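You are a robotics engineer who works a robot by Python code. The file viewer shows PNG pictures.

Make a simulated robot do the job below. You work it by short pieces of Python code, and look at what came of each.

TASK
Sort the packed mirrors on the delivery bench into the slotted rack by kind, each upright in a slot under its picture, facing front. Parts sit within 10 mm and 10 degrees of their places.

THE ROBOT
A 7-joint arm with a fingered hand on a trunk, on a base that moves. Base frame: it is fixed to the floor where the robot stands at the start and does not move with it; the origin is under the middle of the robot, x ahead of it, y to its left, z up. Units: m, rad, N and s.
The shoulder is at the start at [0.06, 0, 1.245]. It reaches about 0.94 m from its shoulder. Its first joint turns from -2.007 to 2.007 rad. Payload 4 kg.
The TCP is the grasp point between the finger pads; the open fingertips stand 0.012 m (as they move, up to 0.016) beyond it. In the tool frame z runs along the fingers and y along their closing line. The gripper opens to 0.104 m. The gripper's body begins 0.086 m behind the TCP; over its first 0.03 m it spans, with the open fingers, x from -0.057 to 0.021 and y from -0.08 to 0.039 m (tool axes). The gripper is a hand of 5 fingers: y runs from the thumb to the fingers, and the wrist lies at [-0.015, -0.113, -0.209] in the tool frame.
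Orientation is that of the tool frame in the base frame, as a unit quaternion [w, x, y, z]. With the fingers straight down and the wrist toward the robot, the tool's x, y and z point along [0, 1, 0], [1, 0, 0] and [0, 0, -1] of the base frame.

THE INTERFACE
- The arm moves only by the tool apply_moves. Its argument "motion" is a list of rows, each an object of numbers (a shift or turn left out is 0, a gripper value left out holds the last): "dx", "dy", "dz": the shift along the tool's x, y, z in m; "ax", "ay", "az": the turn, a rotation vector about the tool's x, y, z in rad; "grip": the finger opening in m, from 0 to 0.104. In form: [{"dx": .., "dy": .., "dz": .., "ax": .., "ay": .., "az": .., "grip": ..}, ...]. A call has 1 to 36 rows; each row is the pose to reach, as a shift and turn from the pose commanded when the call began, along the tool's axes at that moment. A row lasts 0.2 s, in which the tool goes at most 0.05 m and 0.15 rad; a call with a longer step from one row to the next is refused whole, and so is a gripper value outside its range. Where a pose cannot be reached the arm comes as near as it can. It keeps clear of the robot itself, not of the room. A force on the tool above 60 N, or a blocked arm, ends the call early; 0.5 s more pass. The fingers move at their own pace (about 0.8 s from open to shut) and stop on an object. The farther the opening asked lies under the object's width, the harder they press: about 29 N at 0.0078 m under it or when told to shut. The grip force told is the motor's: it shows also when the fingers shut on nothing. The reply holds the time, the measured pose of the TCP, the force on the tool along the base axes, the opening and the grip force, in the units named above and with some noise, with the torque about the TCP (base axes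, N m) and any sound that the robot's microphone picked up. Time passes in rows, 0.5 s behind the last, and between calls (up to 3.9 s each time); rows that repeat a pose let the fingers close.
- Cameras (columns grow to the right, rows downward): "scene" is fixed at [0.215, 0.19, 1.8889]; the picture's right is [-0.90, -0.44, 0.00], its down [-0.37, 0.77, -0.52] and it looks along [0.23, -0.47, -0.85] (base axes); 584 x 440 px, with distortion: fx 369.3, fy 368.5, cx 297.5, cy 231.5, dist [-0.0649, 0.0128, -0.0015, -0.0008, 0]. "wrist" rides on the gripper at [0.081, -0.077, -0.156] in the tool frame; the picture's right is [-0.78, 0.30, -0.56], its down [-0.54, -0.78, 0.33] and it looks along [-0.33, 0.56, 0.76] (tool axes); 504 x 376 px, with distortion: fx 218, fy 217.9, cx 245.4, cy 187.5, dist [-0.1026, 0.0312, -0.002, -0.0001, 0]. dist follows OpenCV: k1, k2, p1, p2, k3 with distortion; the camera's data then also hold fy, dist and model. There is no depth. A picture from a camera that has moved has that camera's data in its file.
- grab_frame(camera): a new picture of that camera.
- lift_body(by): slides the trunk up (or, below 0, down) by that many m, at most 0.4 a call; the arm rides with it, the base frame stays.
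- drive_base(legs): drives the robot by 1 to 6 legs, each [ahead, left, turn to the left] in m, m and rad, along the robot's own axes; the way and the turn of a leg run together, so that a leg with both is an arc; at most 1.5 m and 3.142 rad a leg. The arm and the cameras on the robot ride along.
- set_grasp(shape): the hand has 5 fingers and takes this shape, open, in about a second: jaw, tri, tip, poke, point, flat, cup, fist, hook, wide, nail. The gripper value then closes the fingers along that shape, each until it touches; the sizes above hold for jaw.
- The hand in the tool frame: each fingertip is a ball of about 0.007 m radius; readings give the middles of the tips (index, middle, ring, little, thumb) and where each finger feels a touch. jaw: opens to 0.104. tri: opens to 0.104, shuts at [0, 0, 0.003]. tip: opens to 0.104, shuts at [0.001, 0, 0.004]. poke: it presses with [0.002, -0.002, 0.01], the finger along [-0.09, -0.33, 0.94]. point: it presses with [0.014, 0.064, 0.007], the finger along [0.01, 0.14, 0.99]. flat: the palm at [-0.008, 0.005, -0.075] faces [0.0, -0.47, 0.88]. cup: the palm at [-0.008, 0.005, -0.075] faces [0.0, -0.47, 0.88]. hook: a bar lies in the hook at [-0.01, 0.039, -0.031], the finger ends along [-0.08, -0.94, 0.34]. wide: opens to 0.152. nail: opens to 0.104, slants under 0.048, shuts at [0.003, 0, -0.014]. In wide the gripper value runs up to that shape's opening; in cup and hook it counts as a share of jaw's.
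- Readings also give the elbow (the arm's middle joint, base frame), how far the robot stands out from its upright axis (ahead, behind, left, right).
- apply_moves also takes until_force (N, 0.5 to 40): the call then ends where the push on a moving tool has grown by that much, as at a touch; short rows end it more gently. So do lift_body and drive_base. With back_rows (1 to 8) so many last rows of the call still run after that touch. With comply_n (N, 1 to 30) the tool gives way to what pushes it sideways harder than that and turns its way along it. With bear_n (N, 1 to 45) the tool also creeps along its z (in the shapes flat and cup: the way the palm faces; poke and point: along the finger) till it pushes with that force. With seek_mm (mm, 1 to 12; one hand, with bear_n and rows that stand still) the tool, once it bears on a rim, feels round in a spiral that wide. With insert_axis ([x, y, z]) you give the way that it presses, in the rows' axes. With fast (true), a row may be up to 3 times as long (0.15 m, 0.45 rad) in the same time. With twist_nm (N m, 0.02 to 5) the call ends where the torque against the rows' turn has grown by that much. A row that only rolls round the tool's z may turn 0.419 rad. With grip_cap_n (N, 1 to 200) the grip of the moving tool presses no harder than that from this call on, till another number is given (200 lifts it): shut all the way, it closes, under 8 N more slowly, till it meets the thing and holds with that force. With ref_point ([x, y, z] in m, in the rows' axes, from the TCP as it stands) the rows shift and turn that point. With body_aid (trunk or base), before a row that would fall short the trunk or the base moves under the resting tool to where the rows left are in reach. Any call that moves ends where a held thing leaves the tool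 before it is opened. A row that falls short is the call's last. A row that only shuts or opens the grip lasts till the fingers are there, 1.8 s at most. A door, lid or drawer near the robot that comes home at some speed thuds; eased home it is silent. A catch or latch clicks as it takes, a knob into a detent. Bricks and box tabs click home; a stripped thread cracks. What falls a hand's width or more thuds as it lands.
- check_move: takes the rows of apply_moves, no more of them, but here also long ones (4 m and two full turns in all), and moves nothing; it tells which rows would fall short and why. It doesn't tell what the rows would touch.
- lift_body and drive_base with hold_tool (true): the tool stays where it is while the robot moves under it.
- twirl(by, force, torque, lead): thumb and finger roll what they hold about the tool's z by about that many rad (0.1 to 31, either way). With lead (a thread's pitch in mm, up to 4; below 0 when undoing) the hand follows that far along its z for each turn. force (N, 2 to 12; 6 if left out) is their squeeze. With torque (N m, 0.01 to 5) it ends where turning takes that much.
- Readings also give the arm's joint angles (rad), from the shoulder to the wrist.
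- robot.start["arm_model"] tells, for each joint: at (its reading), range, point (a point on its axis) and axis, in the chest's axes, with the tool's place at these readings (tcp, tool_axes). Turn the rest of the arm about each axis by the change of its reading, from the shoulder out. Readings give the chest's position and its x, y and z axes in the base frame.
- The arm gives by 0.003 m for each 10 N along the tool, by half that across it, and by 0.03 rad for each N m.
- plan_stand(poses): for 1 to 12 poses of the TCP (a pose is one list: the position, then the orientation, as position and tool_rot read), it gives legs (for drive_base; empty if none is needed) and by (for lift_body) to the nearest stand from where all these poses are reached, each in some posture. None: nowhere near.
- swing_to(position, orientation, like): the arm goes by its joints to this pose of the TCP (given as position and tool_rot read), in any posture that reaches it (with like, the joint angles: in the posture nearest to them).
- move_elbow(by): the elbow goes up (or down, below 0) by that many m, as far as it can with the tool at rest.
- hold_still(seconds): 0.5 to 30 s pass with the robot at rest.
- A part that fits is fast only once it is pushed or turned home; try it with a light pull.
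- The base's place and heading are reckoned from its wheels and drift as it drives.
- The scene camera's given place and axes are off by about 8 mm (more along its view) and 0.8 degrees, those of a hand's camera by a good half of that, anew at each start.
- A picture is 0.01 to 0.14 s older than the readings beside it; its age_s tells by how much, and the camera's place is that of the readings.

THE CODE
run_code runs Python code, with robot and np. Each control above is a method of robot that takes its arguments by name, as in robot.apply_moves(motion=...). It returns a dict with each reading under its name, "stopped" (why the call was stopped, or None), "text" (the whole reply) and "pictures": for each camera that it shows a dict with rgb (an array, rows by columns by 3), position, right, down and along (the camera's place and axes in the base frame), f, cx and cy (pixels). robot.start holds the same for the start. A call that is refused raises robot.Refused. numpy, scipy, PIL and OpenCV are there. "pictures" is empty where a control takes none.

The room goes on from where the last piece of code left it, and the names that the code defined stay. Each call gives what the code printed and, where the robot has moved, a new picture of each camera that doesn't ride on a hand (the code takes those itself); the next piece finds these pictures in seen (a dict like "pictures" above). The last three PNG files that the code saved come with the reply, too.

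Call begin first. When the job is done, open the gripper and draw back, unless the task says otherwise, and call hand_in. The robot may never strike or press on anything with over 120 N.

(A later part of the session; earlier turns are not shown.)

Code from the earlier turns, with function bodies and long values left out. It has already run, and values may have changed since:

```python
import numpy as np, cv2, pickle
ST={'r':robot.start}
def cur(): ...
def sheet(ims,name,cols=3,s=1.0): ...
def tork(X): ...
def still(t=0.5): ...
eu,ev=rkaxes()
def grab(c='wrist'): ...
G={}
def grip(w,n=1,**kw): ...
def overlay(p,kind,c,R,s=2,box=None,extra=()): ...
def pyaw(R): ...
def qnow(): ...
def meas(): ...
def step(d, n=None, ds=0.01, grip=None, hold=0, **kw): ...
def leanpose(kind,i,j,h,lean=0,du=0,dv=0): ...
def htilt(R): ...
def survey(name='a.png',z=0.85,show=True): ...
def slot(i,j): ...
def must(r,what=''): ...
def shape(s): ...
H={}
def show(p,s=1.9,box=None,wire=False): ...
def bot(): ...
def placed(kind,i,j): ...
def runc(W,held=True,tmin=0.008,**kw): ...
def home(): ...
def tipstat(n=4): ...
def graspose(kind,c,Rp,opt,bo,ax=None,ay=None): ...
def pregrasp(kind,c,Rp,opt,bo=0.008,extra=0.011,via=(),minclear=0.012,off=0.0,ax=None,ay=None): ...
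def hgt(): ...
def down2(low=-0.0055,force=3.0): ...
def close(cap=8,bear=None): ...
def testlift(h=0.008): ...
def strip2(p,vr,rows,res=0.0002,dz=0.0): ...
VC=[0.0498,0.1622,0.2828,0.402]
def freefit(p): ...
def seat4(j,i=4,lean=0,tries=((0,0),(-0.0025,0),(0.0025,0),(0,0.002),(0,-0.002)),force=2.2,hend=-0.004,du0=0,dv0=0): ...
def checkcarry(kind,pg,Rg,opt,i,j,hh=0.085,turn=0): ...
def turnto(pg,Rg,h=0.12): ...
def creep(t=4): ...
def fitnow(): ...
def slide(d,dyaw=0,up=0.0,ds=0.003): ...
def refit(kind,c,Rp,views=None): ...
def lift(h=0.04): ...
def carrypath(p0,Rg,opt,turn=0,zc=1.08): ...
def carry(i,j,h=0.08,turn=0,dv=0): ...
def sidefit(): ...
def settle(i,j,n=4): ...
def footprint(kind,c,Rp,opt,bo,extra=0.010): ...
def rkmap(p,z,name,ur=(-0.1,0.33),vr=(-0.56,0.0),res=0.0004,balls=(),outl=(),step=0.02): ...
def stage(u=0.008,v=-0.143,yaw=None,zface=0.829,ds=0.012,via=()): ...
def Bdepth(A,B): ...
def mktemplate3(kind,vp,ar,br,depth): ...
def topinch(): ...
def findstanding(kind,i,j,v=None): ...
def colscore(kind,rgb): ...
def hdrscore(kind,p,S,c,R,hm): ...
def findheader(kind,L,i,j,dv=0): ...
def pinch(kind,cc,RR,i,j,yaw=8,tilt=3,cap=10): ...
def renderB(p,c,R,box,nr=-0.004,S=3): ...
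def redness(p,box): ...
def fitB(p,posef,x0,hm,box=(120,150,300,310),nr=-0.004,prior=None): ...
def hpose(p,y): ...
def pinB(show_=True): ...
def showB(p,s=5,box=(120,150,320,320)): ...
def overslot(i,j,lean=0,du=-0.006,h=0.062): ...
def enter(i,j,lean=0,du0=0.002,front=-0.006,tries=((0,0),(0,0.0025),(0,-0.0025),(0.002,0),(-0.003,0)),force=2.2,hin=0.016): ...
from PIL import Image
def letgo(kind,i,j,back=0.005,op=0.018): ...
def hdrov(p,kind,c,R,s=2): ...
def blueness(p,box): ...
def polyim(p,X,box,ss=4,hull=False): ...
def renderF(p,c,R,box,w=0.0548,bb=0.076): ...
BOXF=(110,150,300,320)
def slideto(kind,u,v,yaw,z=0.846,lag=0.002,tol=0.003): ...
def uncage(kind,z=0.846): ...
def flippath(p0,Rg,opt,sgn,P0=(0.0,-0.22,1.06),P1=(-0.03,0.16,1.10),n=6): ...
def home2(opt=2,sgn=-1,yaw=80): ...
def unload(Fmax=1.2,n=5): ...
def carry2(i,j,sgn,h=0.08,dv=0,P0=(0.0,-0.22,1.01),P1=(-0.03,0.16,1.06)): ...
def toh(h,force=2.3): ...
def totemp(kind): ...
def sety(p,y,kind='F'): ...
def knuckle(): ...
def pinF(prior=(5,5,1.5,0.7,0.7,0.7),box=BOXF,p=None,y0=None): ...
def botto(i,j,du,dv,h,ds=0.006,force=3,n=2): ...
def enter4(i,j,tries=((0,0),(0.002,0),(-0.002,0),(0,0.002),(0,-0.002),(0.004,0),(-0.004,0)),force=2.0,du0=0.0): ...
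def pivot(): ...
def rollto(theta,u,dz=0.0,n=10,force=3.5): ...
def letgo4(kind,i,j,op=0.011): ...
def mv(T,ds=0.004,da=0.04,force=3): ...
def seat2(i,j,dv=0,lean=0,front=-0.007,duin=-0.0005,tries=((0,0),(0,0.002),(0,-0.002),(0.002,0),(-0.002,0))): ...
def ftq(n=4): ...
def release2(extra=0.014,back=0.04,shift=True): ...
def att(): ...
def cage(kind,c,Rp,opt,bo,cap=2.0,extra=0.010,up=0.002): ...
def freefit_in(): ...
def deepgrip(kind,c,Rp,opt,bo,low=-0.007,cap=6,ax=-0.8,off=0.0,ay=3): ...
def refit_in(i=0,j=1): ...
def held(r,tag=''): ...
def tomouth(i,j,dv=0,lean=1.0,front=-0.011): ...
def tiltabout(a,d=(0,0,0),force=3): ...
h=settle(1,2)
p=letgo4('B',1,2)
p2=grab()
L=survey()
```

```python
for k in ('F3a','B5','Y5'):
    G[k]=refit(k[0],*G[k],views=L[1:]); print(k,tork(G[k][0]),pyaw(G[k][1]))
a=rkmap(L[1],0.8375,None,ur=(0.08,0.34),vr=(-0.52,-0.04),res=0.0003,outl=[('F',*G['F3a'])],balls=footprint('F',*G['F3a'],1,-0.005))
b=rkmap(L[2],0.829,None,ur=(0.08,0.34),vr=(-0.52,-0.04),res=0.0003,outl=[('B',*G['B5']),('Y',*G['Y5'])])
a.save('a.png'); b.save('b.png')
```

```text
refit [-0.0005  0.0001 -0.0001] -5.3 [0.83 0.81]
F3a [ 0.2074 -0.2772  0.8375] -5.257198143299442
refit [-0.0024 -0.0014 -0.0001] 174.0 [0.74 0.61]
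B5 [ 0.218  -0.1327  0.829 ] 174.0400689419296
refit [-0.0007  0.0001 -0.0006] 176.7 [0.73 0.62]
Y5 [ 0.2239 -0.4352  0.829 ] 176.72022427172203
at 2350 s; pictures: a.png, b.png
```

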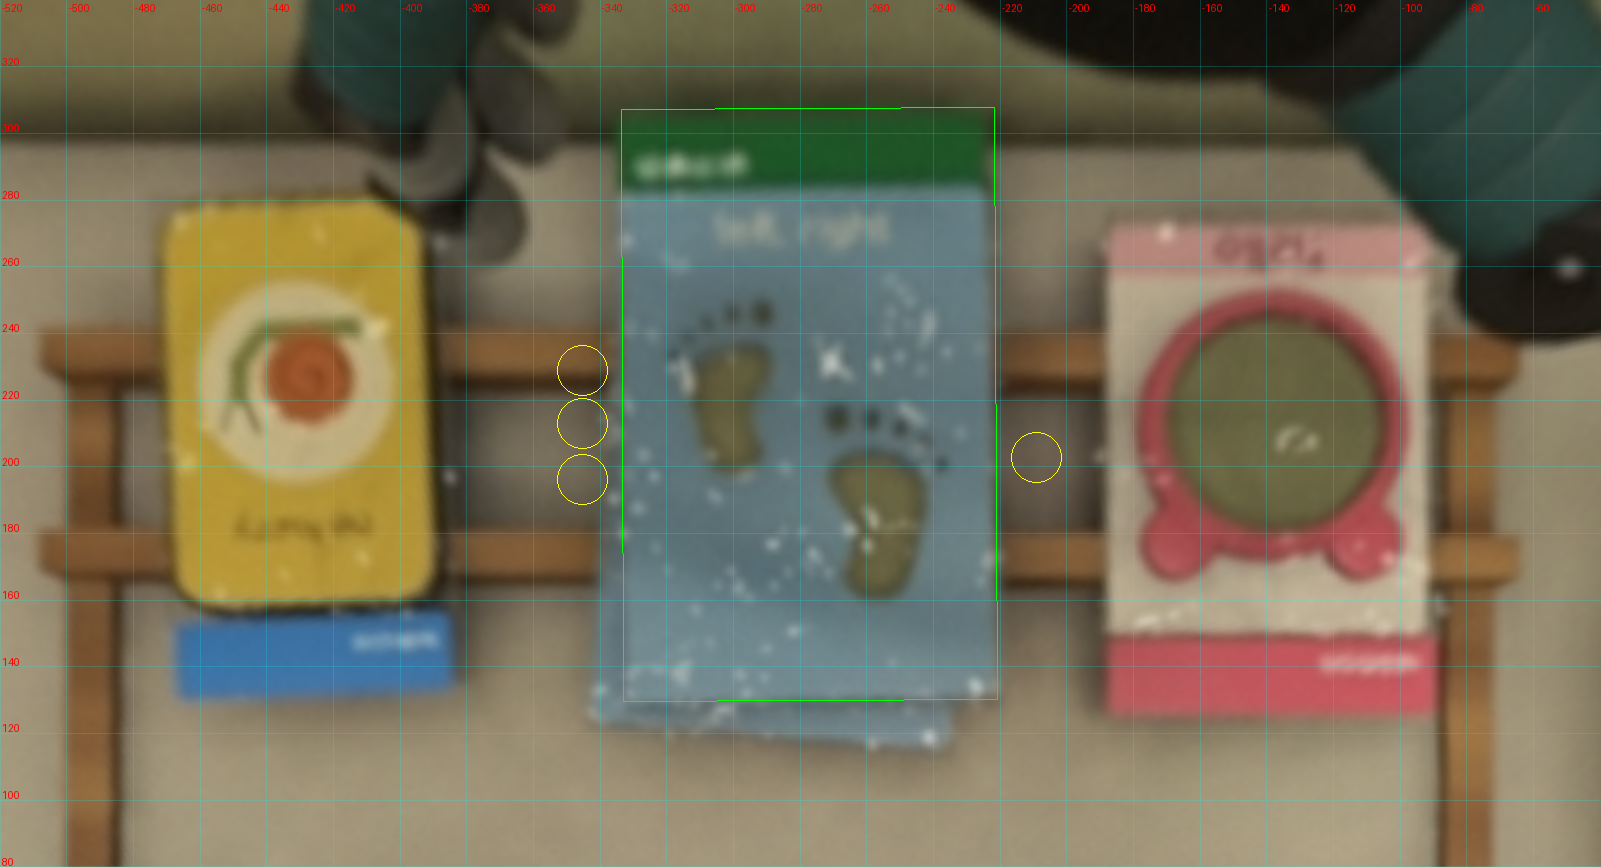

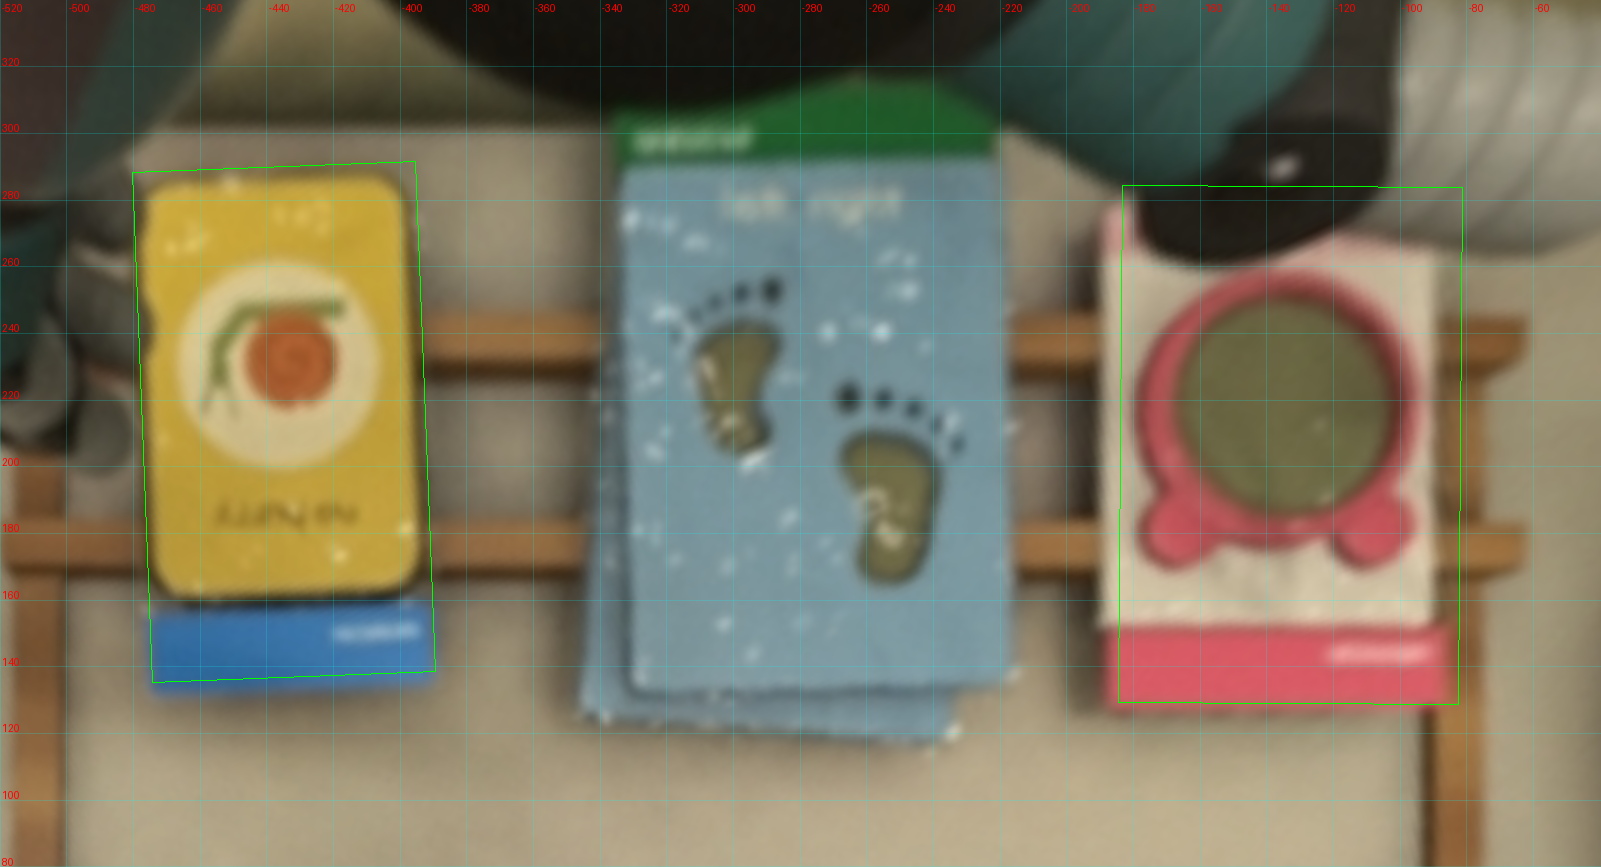

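```python
c,Rp=G['F3a']; pg,Rg=graspose('F',c,Rp,1,-0.005); turnto(pg,Rg); still(); p=grab(); c,Rp=refit('F',c,Rp,[p]); G['F3a']=(c,Rp)
cage('F',c,Rp,1,-0.005); p=grab(); overlay(p,'F',c,Rp).save('a.png')
```

```text
q [-0.063  1.253 -0.302  0.937 -2.098 -1.243  1.134]
refit [ 0.0007  0.0004 -0.    ] -5.2 [0.82]
  q [-0.08  1.27 -0.31  0.93 -2.1  -1.21  1.14] m 0.76 e 0.000 jump 0.03 (0.05, 'wall', 18) elb [-0.06 -0.2   1.34]
  q [-0.05  1.5  -0.28  0.78 -2.07 -1.14  1.09] m 0.74 e 0.000 jump 0.06 (0.05, 'wall', 18) elb [-0.04 -0.19  1.26]
gap 0.1231
down: h -0.0044 free no touch [0.1, 0.1, 0.5]
h -0.0015 [0.42, 0.11, 1.37]
h -0.0015 [0.23, 0.34, 1.45]
h -0.0012 [-0.29, 0.38, 0.3]
  tips: i ctr 1.1 touch 1.0 (dy -5.8); m ctr 3.2 touch 5.2 (dy -5.4); r ctr -0.6 touch -1.0 (dy -6.2); t ctr 0.0 touch -0.2 (dy 7.2) F [ 0.2  0.  -0.3] gap 0.1120
at 2367 s; pictures: scene, a.png
```

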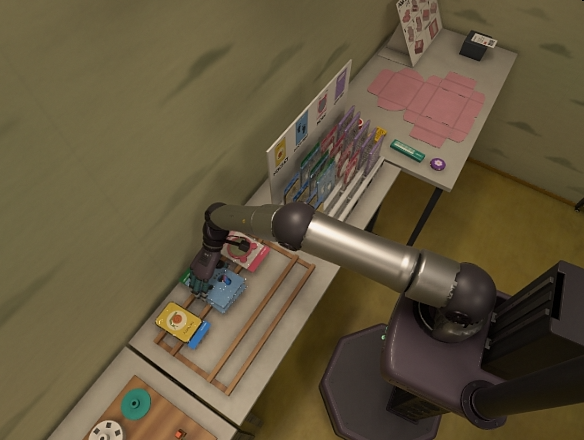

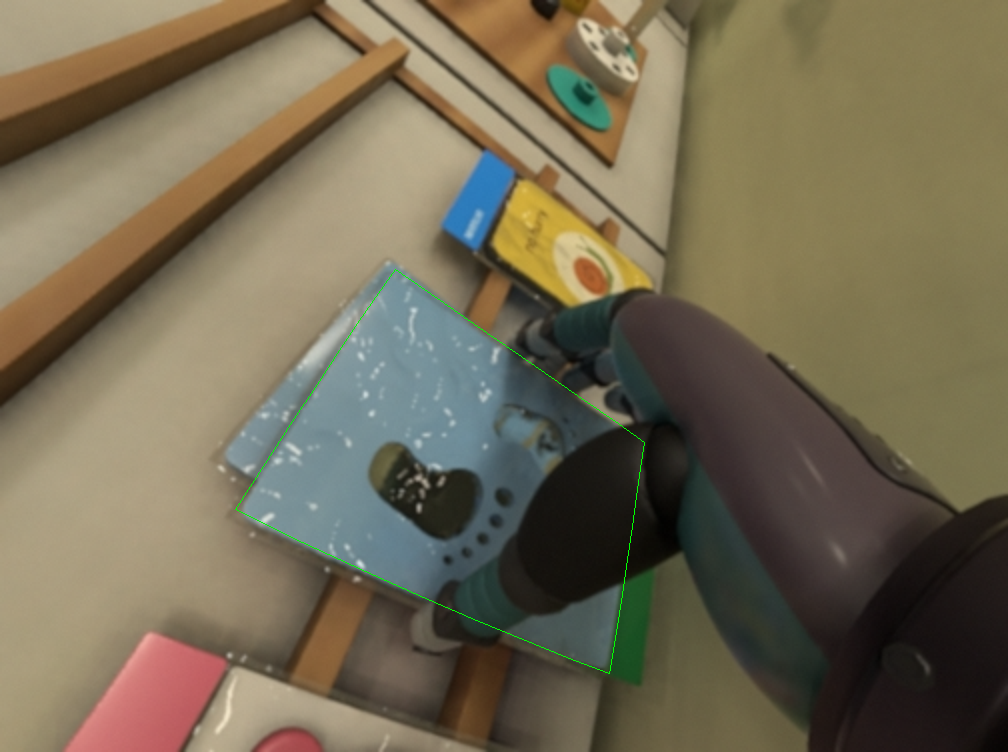

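```python
p=slideto('F',0.206,-0.298,-5.5,z=0.8375); c,Rp,p=uncage('F',z=0.8375); G['F3a']=(c,Rp)
rkmap(p,0.8375,'a.png',ur=(0.08,0.34),vr=(-0.46,-0.14),res=0.0003,outl=[('F',c,Rp)],balls=footprint('F',c,Rp,1,-0.003)); overlay(p,'F',c,Rp).save('b.png')
```

```text
pack [ 0.2066 -0.276   0.8376] -5.4 [0.76] to go [0.0015 0.0219 0.    ] -0.1
slide None [-0.4, 0.0, 0.1]
  tips: i ctr 2.3 touch 0.9 (dy -6.0); m ctr 3.2 touch 3.3 (dy -5.8); r ctr -0.6 touch 0.1 (dy -6.4); t ctr 0.4 touch 0.4 (dy 7.6) F [ 0.5 -0.2  0.8] gap 0.1125
pack [ 0.2083 -0.2999  0.8378] -5.2 [0.76] to go [-0.0024 -0.0016  0.    ] -0.3
lies at [ 0.2083 -0.3002  0.8377] -5.881647240777137 [0.74]
at 2373 s; pictures: scene, a.png, b.png
```

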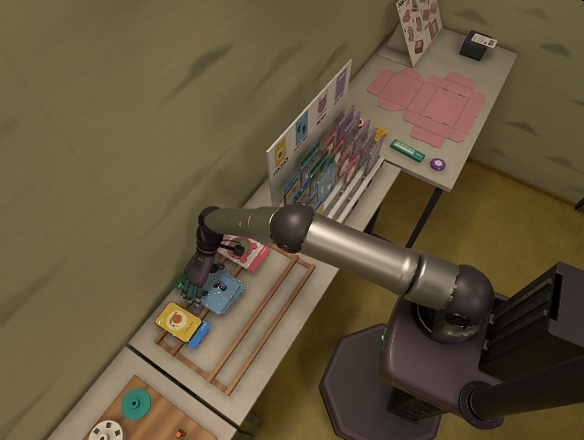

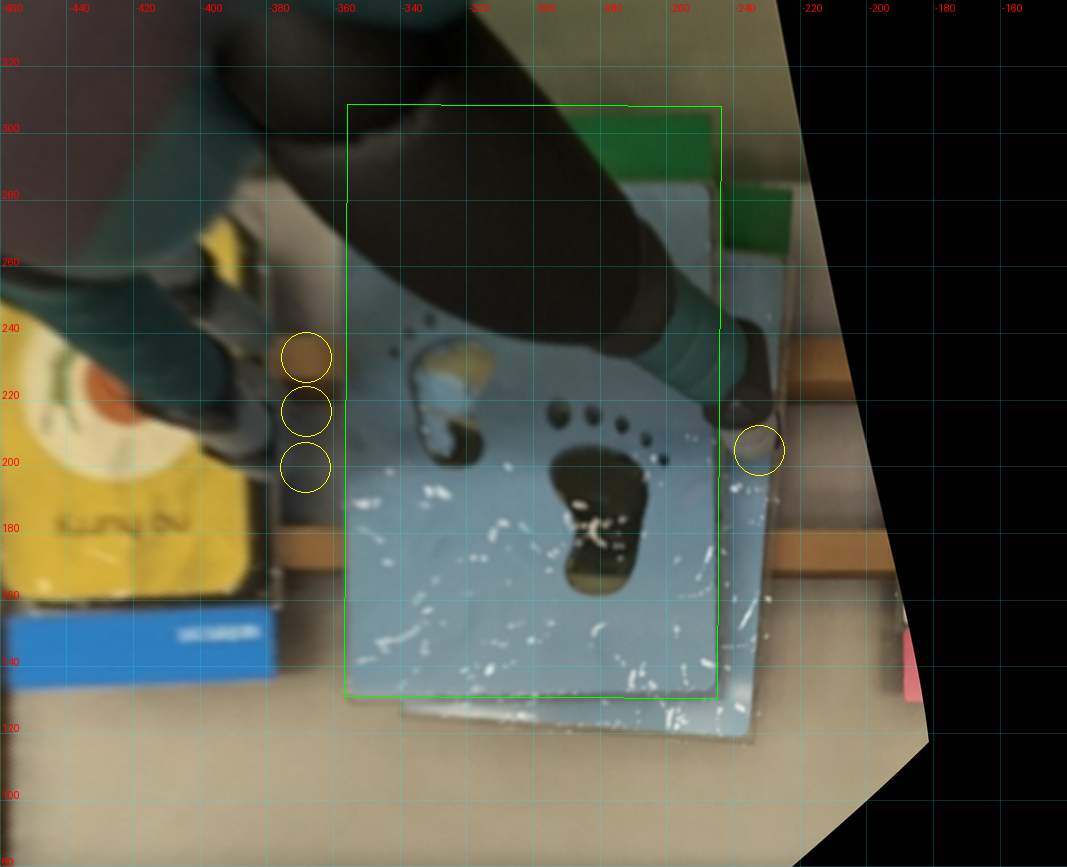

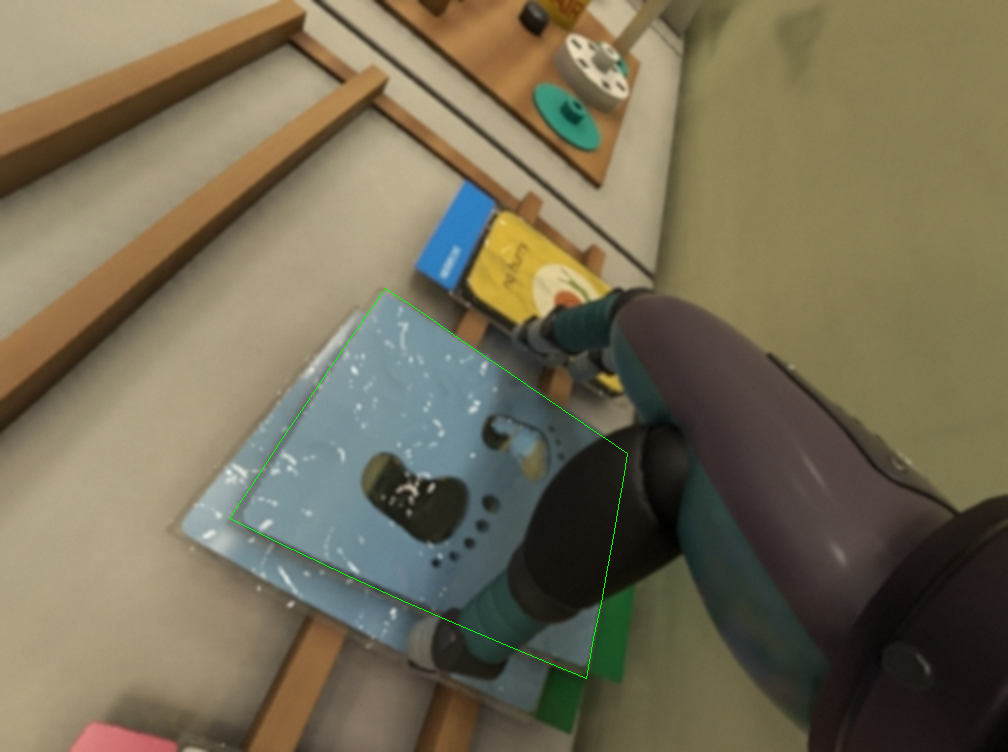

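```python
c,Rp=G['F3a']; pregrasp('F',c,Rp,1,0.0,extra=0.009,ax=1.0,ay=3); t=down2(low=-0.0055,force=2.3); unload(n=3); close(6); testlift(0.010)
H['HC0']=H['HC'].copy(); H['HR0']=H['HR'].copy(); p=sidefit(); tp,tR=meas(); overlay(p,'F',tp+tR@H['HC'],tR@H['HR']).save('a.png')
```

```text
q [-0.1   1.27 -0.29  0.91 -2.13 -1.19  1.21] m 0.74 e 0.000 jump 0.07 (0.046, 'wall', 18) elb [-0.06 -0.21  1.34]
  q [-0.08  1.49 -0.26  0.76 -2.1  -1.12  1.16] m 0.72 e 0.000 jump 0.06 (0.046, 'wall', 18) elb [-0.04 -0.2   1.26]
gap 0.1202
down: h -0.0059 free no touch [0.5, 0.3, 0.0]
h -0.0059 [-0.03, -0.04, 0.14]
  tips:  F [ 0.2 -0.2 -0.1] gap 0.1204
closed h -0.0047 6.5 [0.39, -0.48, 2.91] None
  tips: i ctr 0.9 touch -4.0 (dy -6.1); m ctr 2.5 touch 2.9 (dy -5.4); r ctr -0.8 touch -2.1 (dy -5.2); t ctr 0.4 touch -1.8 (dy 5.8) F [-0.2 -1.   3. ] gap 0.1108
  tips: i ctr 0.9 touch -3.1 (dy -6.2); m ctr 2.5 touch 3.3 (dy -5.8); r ctr -0.1 touch -2.3 (dy -4.9); t ctr -0.4 touch -1.7 (dy 6.0) F [ 0.1 -0.3 -0.8] gap 0.1110
  tips: i ctr 0.9 touch -4.0 (dy -6.1); m ctr 2.5 touch 2.6 (dy -5.8); r ctr -0.1 touch -2.0 (dy -5.9); t ctr -0.1 touch -2.3 (dy 6.8) F [-0.1  0.3 -0.9] gap 0.1117
inhand [ 0.0009  0.     -0.0041] -> [-0.0001 -0.0019 -0.0042] rot [0.6 0.  0.1] [0.77]
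at 2393 s; pictures: scene, a.png
```

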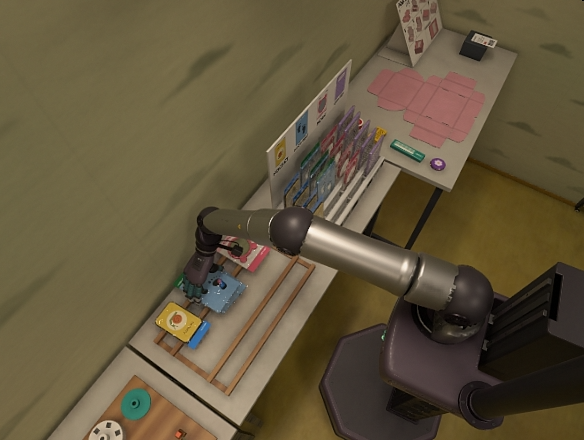

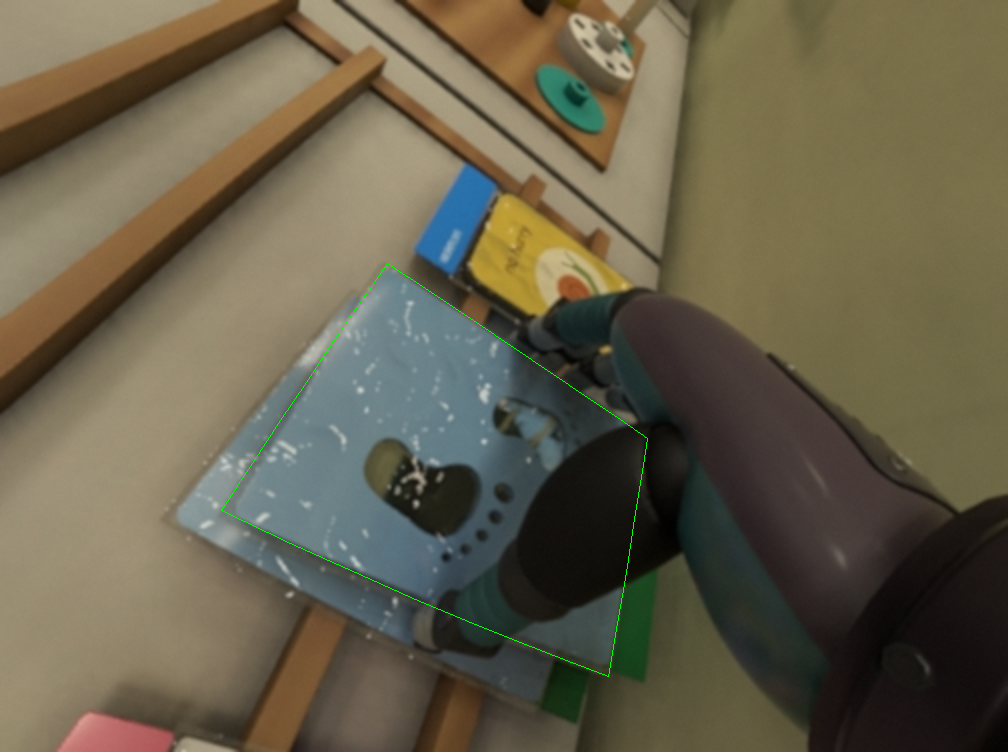

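```python
must(step([0,0,0.005],ds=0.003)); c,Rp=stage(u=0.0075,v=-0.27); G['S']=(c,Rp); p=grab(); print(tork(c),pyaw(Rp))
rkmap(p,0.829,'a.png',ur=(-0.1,0.14),vr=(-0.42,-0.14),res=0.0003,outl=[('F',c,Rp)],balls=footprint('F',c,Rp,1,-0.006))
```

```text
set down at face z 0.8304 True touch: [[0.0067, 0.0556, -0.0042], [-0.0111, 0.0557, 0.003], [-0.028, 0.0583, -0.0009], -, [-0.0011, -0.0565, -0.002]]
refit [0.0002 0.0024 0.    ] -5.6 [0.74]
[ 0.0075 -0.2724  0.829 ] -5.638589251131659
at 2408 s; pictures: scene, a.png
```

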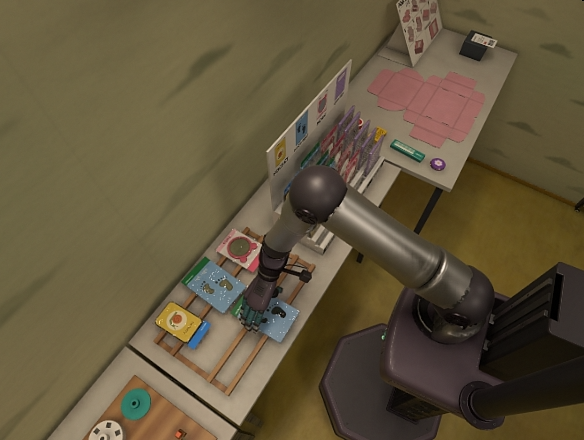

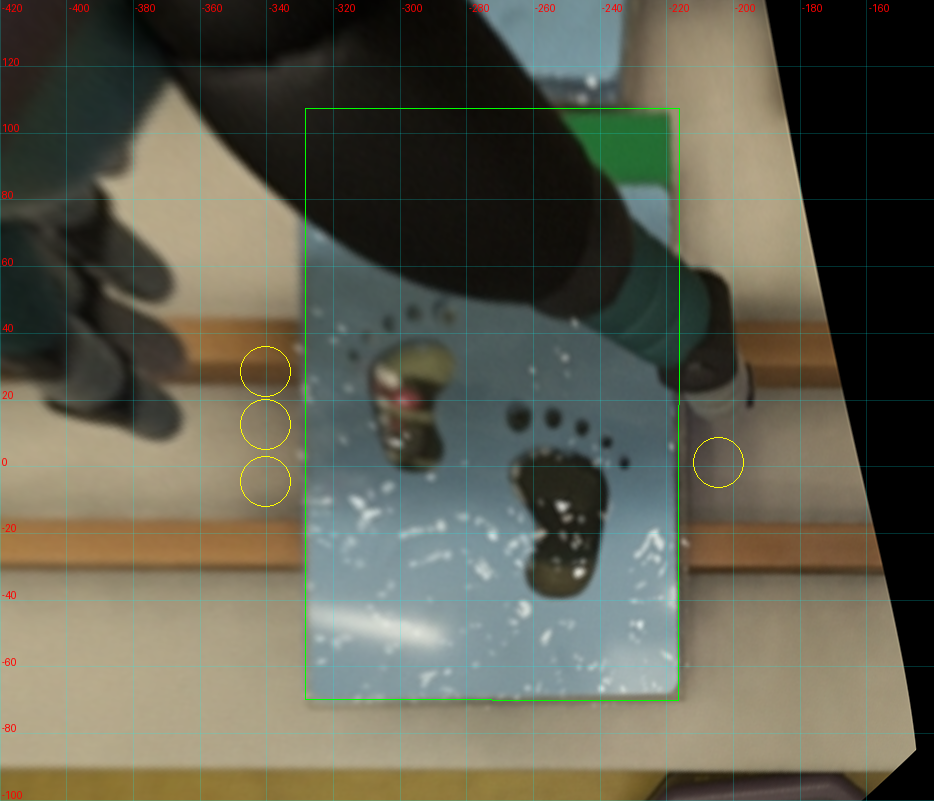

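```python
c,Rp=G['S']; pg,Rg=graspose('F',c,Rp,1,-0.006); checkcarry('F',pg,Rg,1,0,1); deepgrip('F',c,Rp,1,-0.006,low=-0.007,cap=6,ax=-0.8,ay=3)
```

```text
carry: every row is in reach margin 0.28 clear []
  q [-0.07  0.9  -0.17  1.83 -1.95 -0.88  0.65] m 0.83 e 0.000 jump 0.06 (0.14, 'p30', 18) elb [-0.12 -0.19  1.45]
  q [-0.02  1.17 -0.1   1.7  -1.84 -0.79  0.48] m 0.85 e 0.000 jump 0.07 (0.086, 'table', 2) elb [-0.07 -0.18  1.37]
gap 0.122
down: h -0.0070 free no touch [-0.2, -0.3, -0.1]
h -0.007
closed h -0.0068 5.7 [0.43, -0.16, 0.92] None
  tips: i ctr -0.5 touch -2.9 (dy -6.9); m ctr 1.5 touch 2.2 (dy -5.4); r ctr -0.9 touch -2.9 (dy -4.7); t ctr 0.1 touch -5.5 (dy 6.5) F [-0.3  0.3  1.2] gap 0.1120
  tips: i ctr 0.9 touch -1.6 (dy -5.1); m ctr 1.5 touch 2.2 (dy -6.1); r ctr -0.9 touch -3.4 (dy -6.0); t ctr 0.8 touch -5.0 (dy 7.2) F [-0.   0.  -0.8] gap 0.1120
  tips: i ctr 0.9 touch -1.9 (dy -4.9); m ctr 2.2 touch 1.9 (dy -4.4); r ctr -1.3 touch -2.9 (dy -5.2); t ctr 0.2 touch -4.8 (dy 6.0) F [-0.1  0.1 -0.7] gap 0.1100
inhand [-0.0059  0.     -0.007 ] -> [-0.0064 -0.0016 -0.0066] rot [-0.2  0.2  0.4] [0.74]
at 2426 s; pictures: scene, a.png
```

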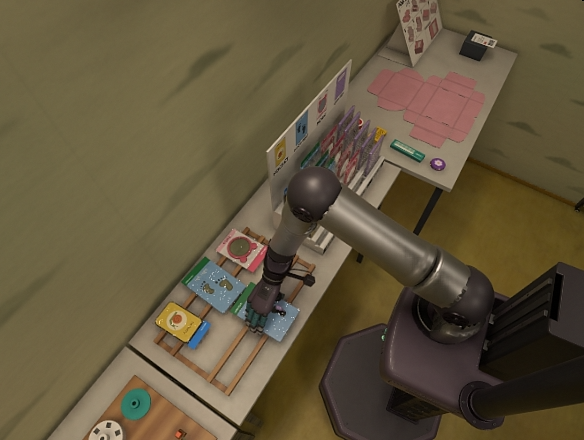

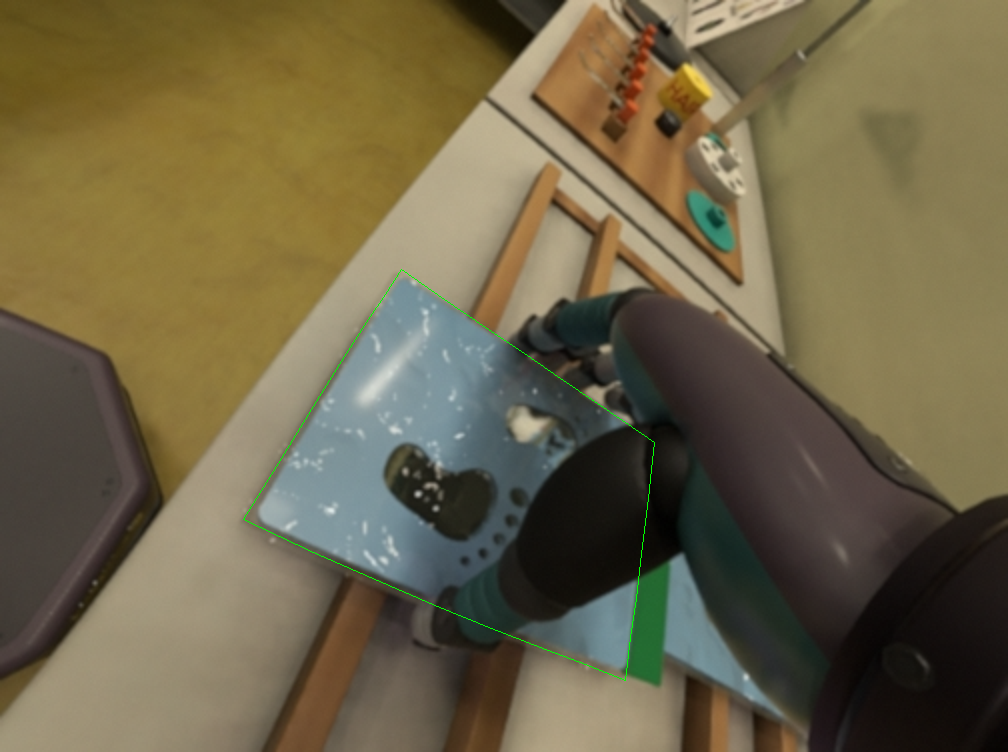

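```python
lift(0.04); p=carry(0,1); tp,tR=meas(); overlay(p,'F',tp+tR@H['HC'],tR@H['HR']).save('a.png'); print(bot()-slot(0,1),att())
```

```text
inhand [-0.0064 -0.0016 -0.0066] -> [-0.0069 -0.0016 -0.0065] rot [0.1 0.  0.3] [0.77]
touch: [[0.0055, 0.0571, -0.0022], [-0.0105, 0.0571, 0.002], [-0.0271, 0.0573, -0.003], -, [-0.0003, -0.0558, -0.0058]] [0.6, -0.5, -1.1]
inhand [-0.0064 -0.0016 -0.0066] -> [-0.0075 -0.0015 -0.0062] rot [-0.3 -0.3  0.5] [0.72]
  tips: i ctr 0.7 touch -2.2 (dy -6.3); m ctr 2.7 touch 2.4 (dy -5.7); t ctr -0.8 touch -4.0 (dy 6.3) F [ 0.1  0.  -0.9] gap 0.1113
[-0.0031  0.0027  0.0811] [-0.7 -0.6 -0.1]
at 2438 s; pictures: scene, a.png
```

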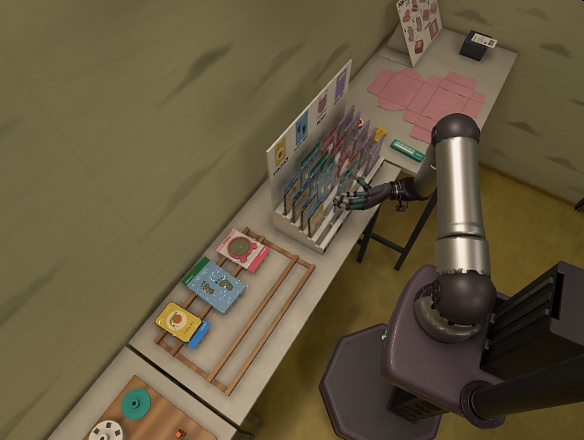

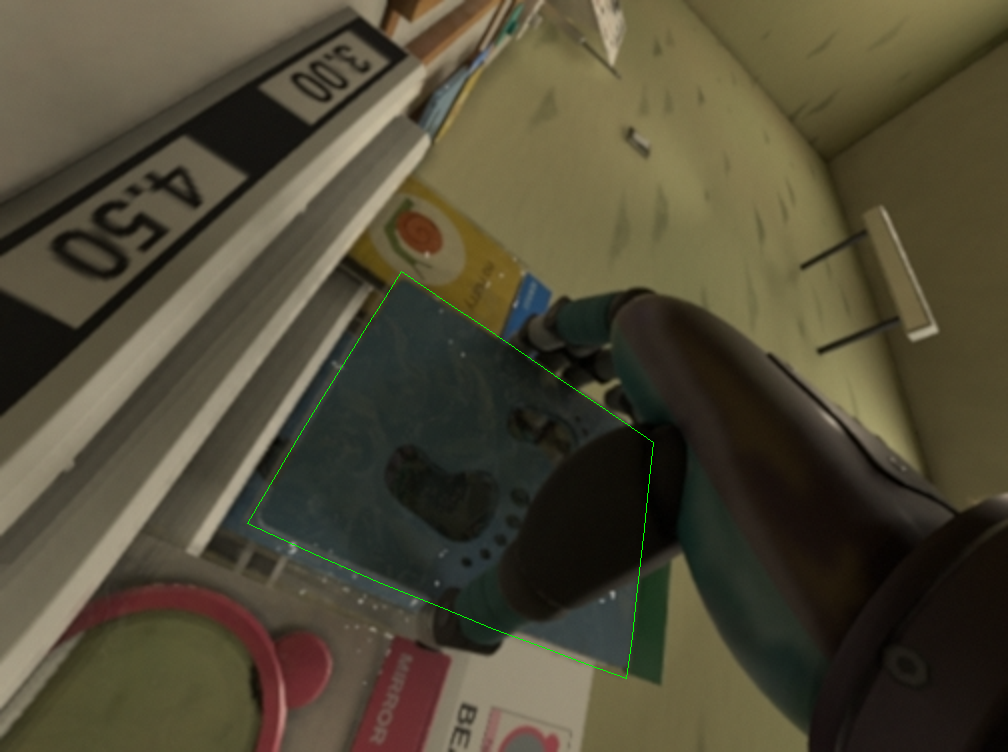

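```python
h=seat2(0,1,lean=0.5,front=-0.007,duin=0.0005); p=grab(); tp,tR=meas(); overlay(p,'F',tp+tR@H['HC'],tR@H['HR']).save('a.png'); print(h,att())
```

```text
try 0 0 [-0.0009  0.0013  0.0383] -> [0.0007 0.002  0.0211] free [0.1, 0.0, -1.6]
seat [0.0013 0.0006 0.0015] stopped [-0.68, 0.0, 0.31] touch: [[0.0056, 0.0573, -0.0023], [-0.0113, 0.0565, 0.0024], [-0.0285, 0.0576, -0.0025], -, [0.0012, -0.0556, -0.005]]
0.0014875828495657384 [0.5 0.3 0.2]
at 2449 s; pictures: scene, a.png
```

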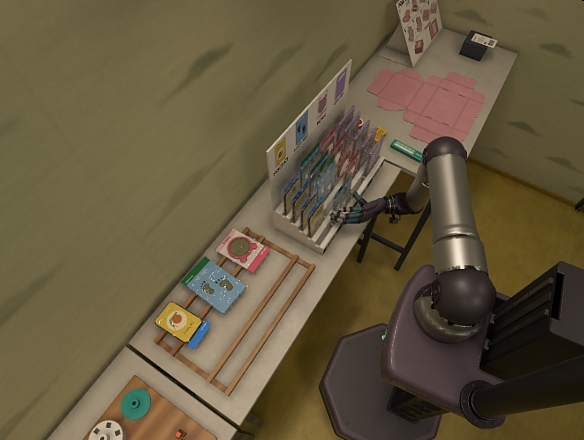

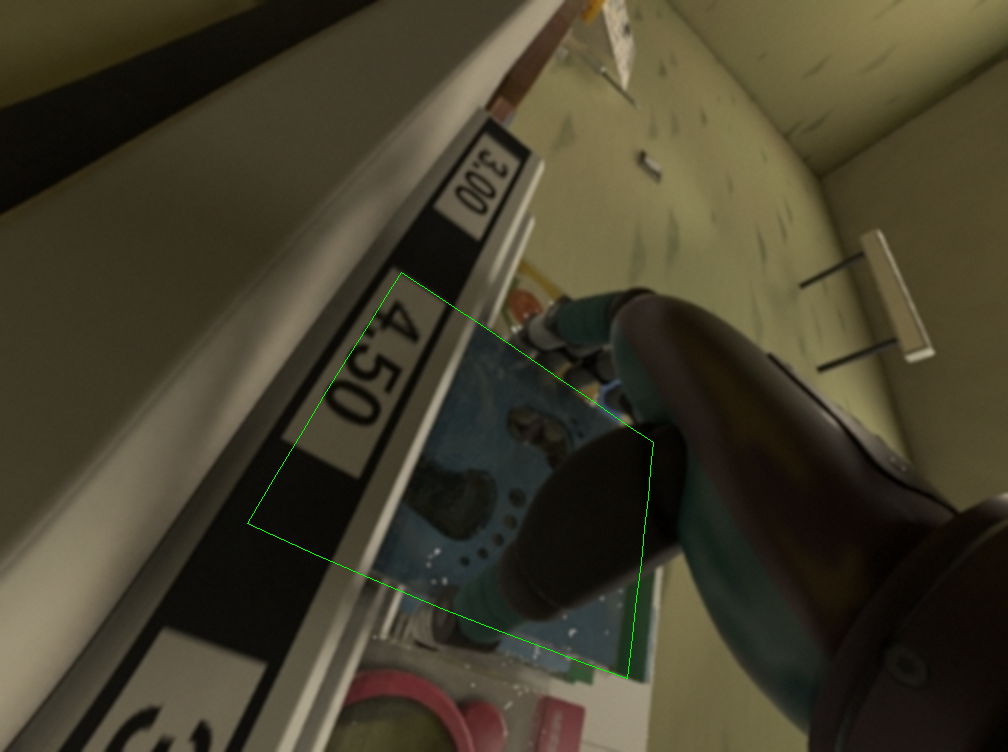

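```python
vt=bot()[1]; H['vtemp']=vt; release2(); placed('F',0,1); topinch(); cc,RR,L=findstanding('F',0,1,vt); ST['L']=L; c2,R2=findheader('F',L,0,1,vt-VC[1]); print(vt-VC[1])
sheet([hdrov(p,'F',*leanpose('F',0,1,0,0.3,0,vt-VC[1])) for p in L],'a.png',cols=2,s=0.9)
```

```text
open 0.1276 no touch
standing: pivot [0.0045 0.1594 0.9809] rot [-3.9  0.5 -0. ] [0.62 0.63]
header: lean 1.1 dv -0.0017 dz 0.0076 score 0.35 pivot [-0.0028  0.1605  0.9876]
0.0006402078442789838
at 2466 s; pictures: scene, a.png
```

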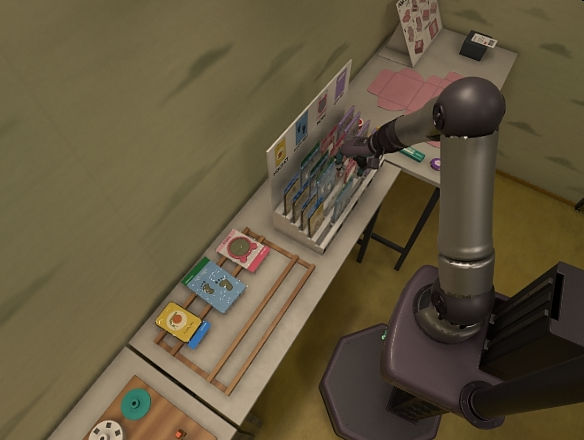

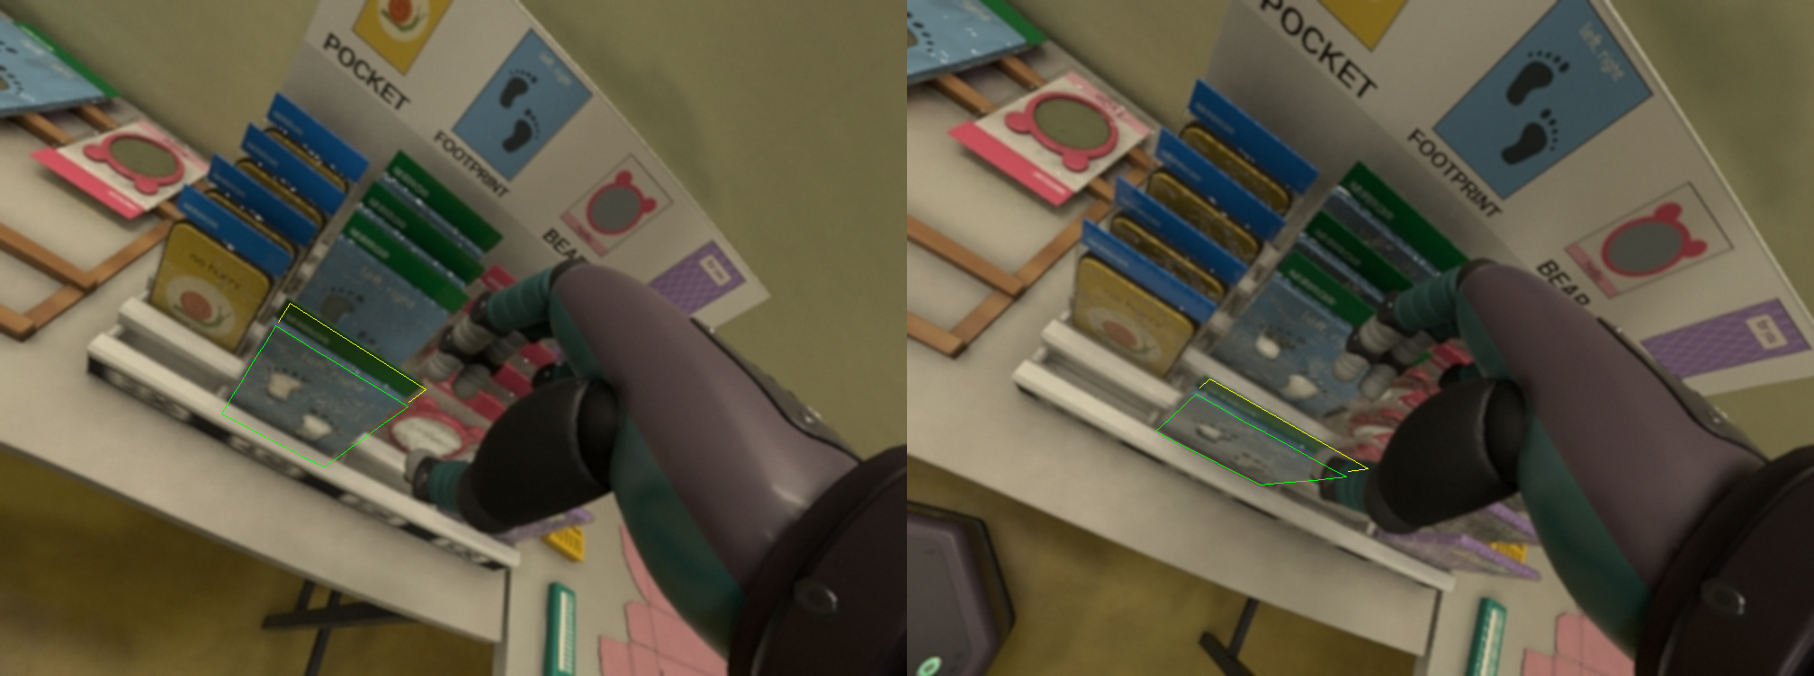

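```python
cc,RR=leanpose('F',0,1,0,0.3,0,vt-VC[1]); grip(0.024); pinch('F',cc,RR,0,1)
must(step([0,0,0.015],ds=0.005)); p0=grab()
tp,tR=cur(); runc([(tp-eu*0.012,tR),(tp-eu*0.012+ev*0.10,tR)],ds=0.02,tmin=0.003); still(1.0)
p=pinF(y0=np.array([-1,3,0,0,0,0.])); print(att(),knuckle(),pivot())
```

```text
pinched 0.0 10.0 [-0.14, -0.11, -0.22] touch: [[0.0082, 0.0021, 0.0028], [-0.008, -0.0007, 0.0042], -, -, [-0.0001, -0.0008, 0.0035]]
piv [-0.0013  0.0005  0.0037]
out [0.13, -0.11, -1.07] touch: [[0.0088, 0.0007, 0.0028], [-0.0076, 0.0007, 0.0039], -, -, [0.0004, -0.0019, 0.0026]]
pinF [-1.7 -1.7 -0.7  1.5  0.1 -0.1] 606 bottom [-0.0161  0.2592  0.8879] vs upright [-1.9 -1.6 -0.8]
[-1.9 -1.6 -0.8] 0.03488803190162903 [-0.0104  0.2633  1.0542]
at 2483 s; pictures: scene, a.png
```

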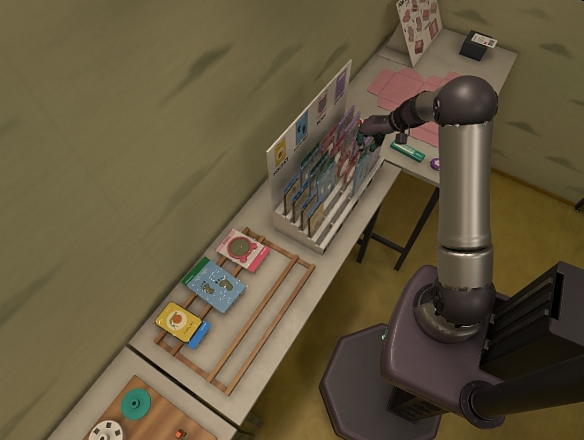

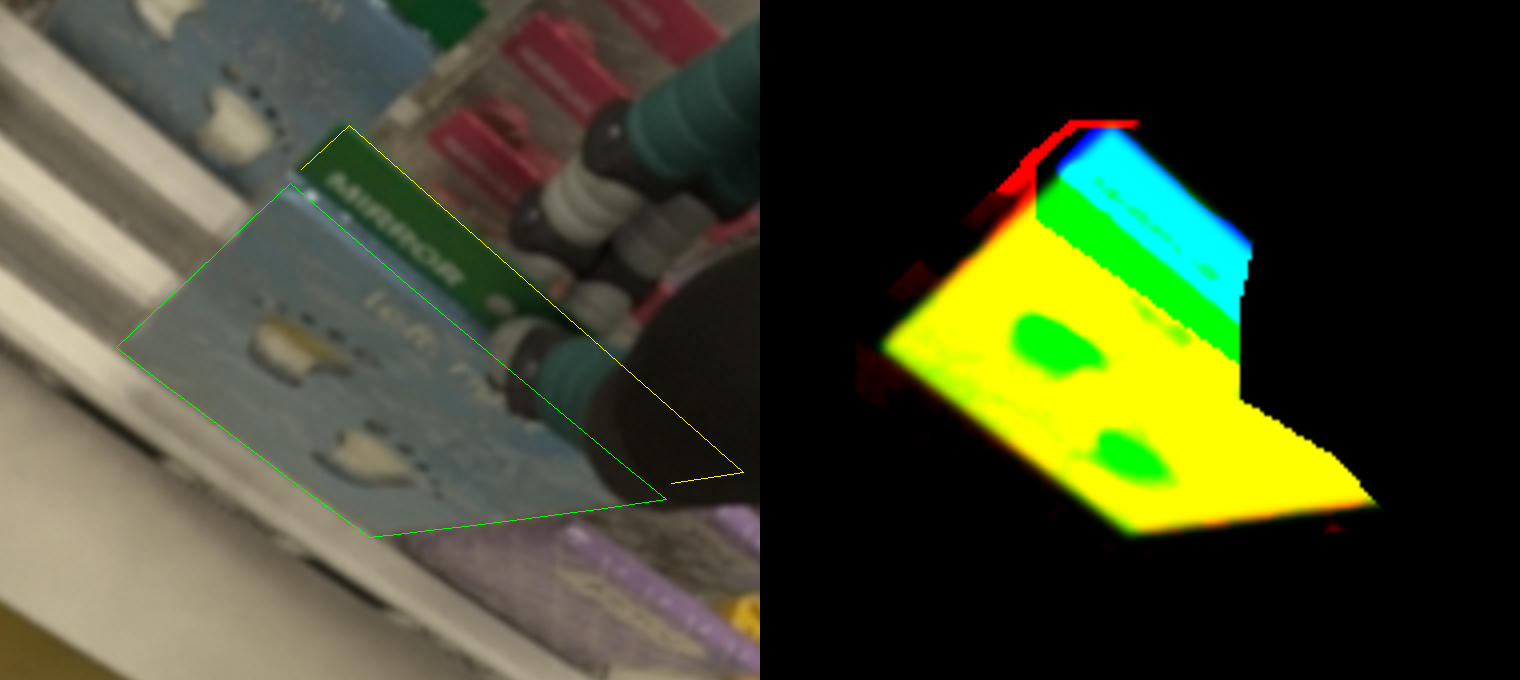

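```python
yF=ST['y'].copy(); T,dz=overslot(1,1,4,-0.005,0.062); still(1.0); p=grab(); a=sety(p,yF); 
b=show(p,4,BOXF,wire=True); sheet([a,b],'a.png',cols=2); print(bot()-slot(1,1),att(),knuckle(),pivot(),htilt(meas()[1]))
```

```text
[-0.0066 -0.0018  0.0609] [ 4.   0.2 -0.2] 0.05543596120111066 [0.0142 0.1627 1.0585] 8.797601758335968
at 2487 s; pictures: scene, a.png
```

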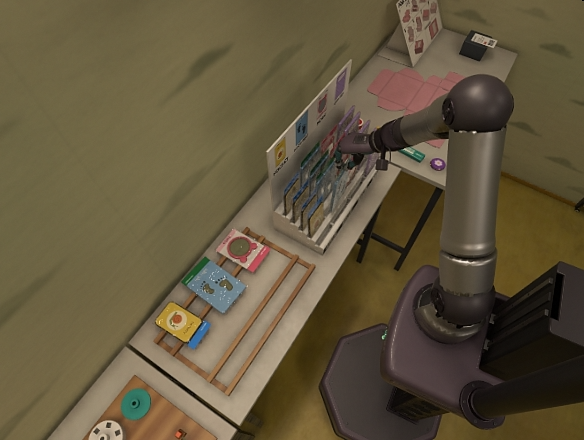

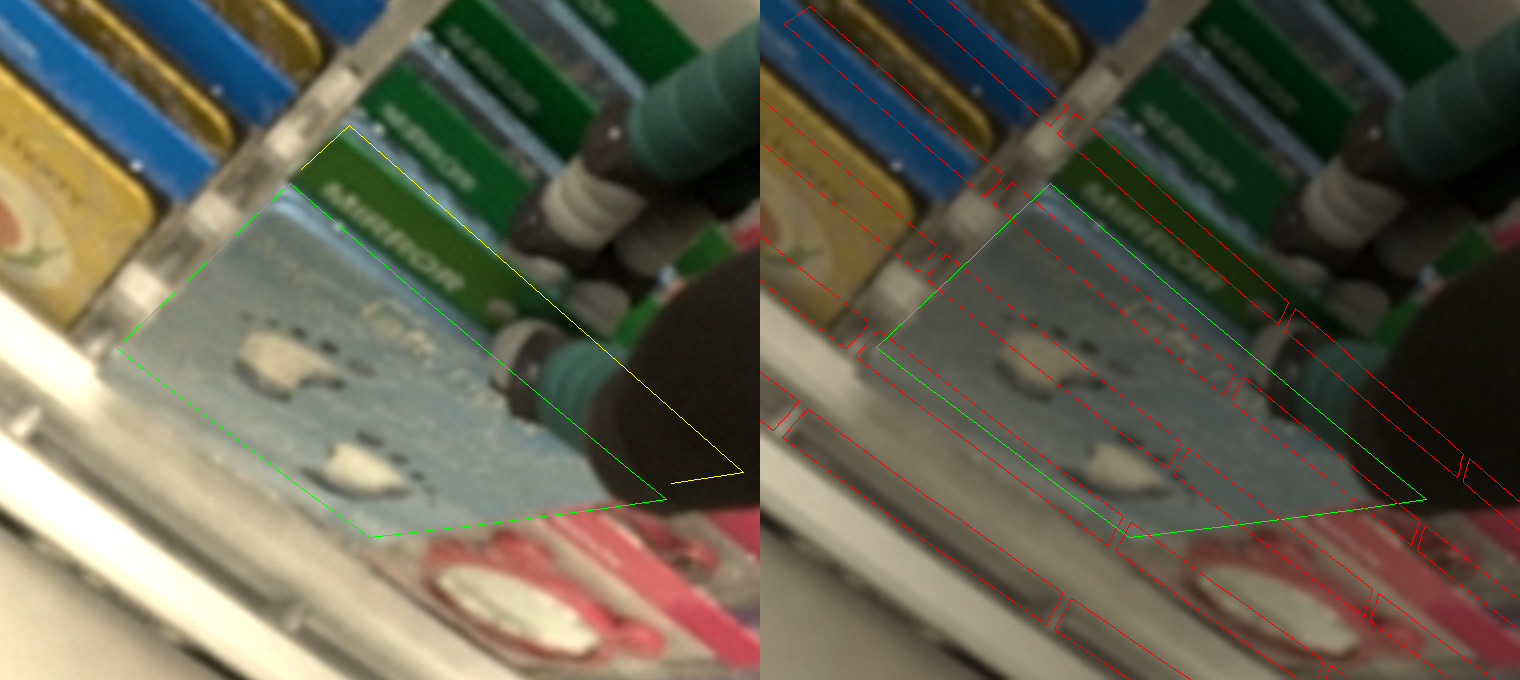

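```python
y0=yF.copy(); y0[0]=-4.8; y0[1]=1
p=pinF(y0=y0); print(bot()-slot(1,1),att()); sety(p,ST['y']).save('b.png')
```

```text
pinF [-4.7  1.2 -0.9  1.9  0.2 -0.1] 709 bottom [0.017  0.1598 0.8921] vs upright [ 1.   3.1 -0.3]
[-0.0152 -0.0024  0.0606] [ 1.   3.1 -0.3]
at 2487 s; pictures: a.png, b.png
```

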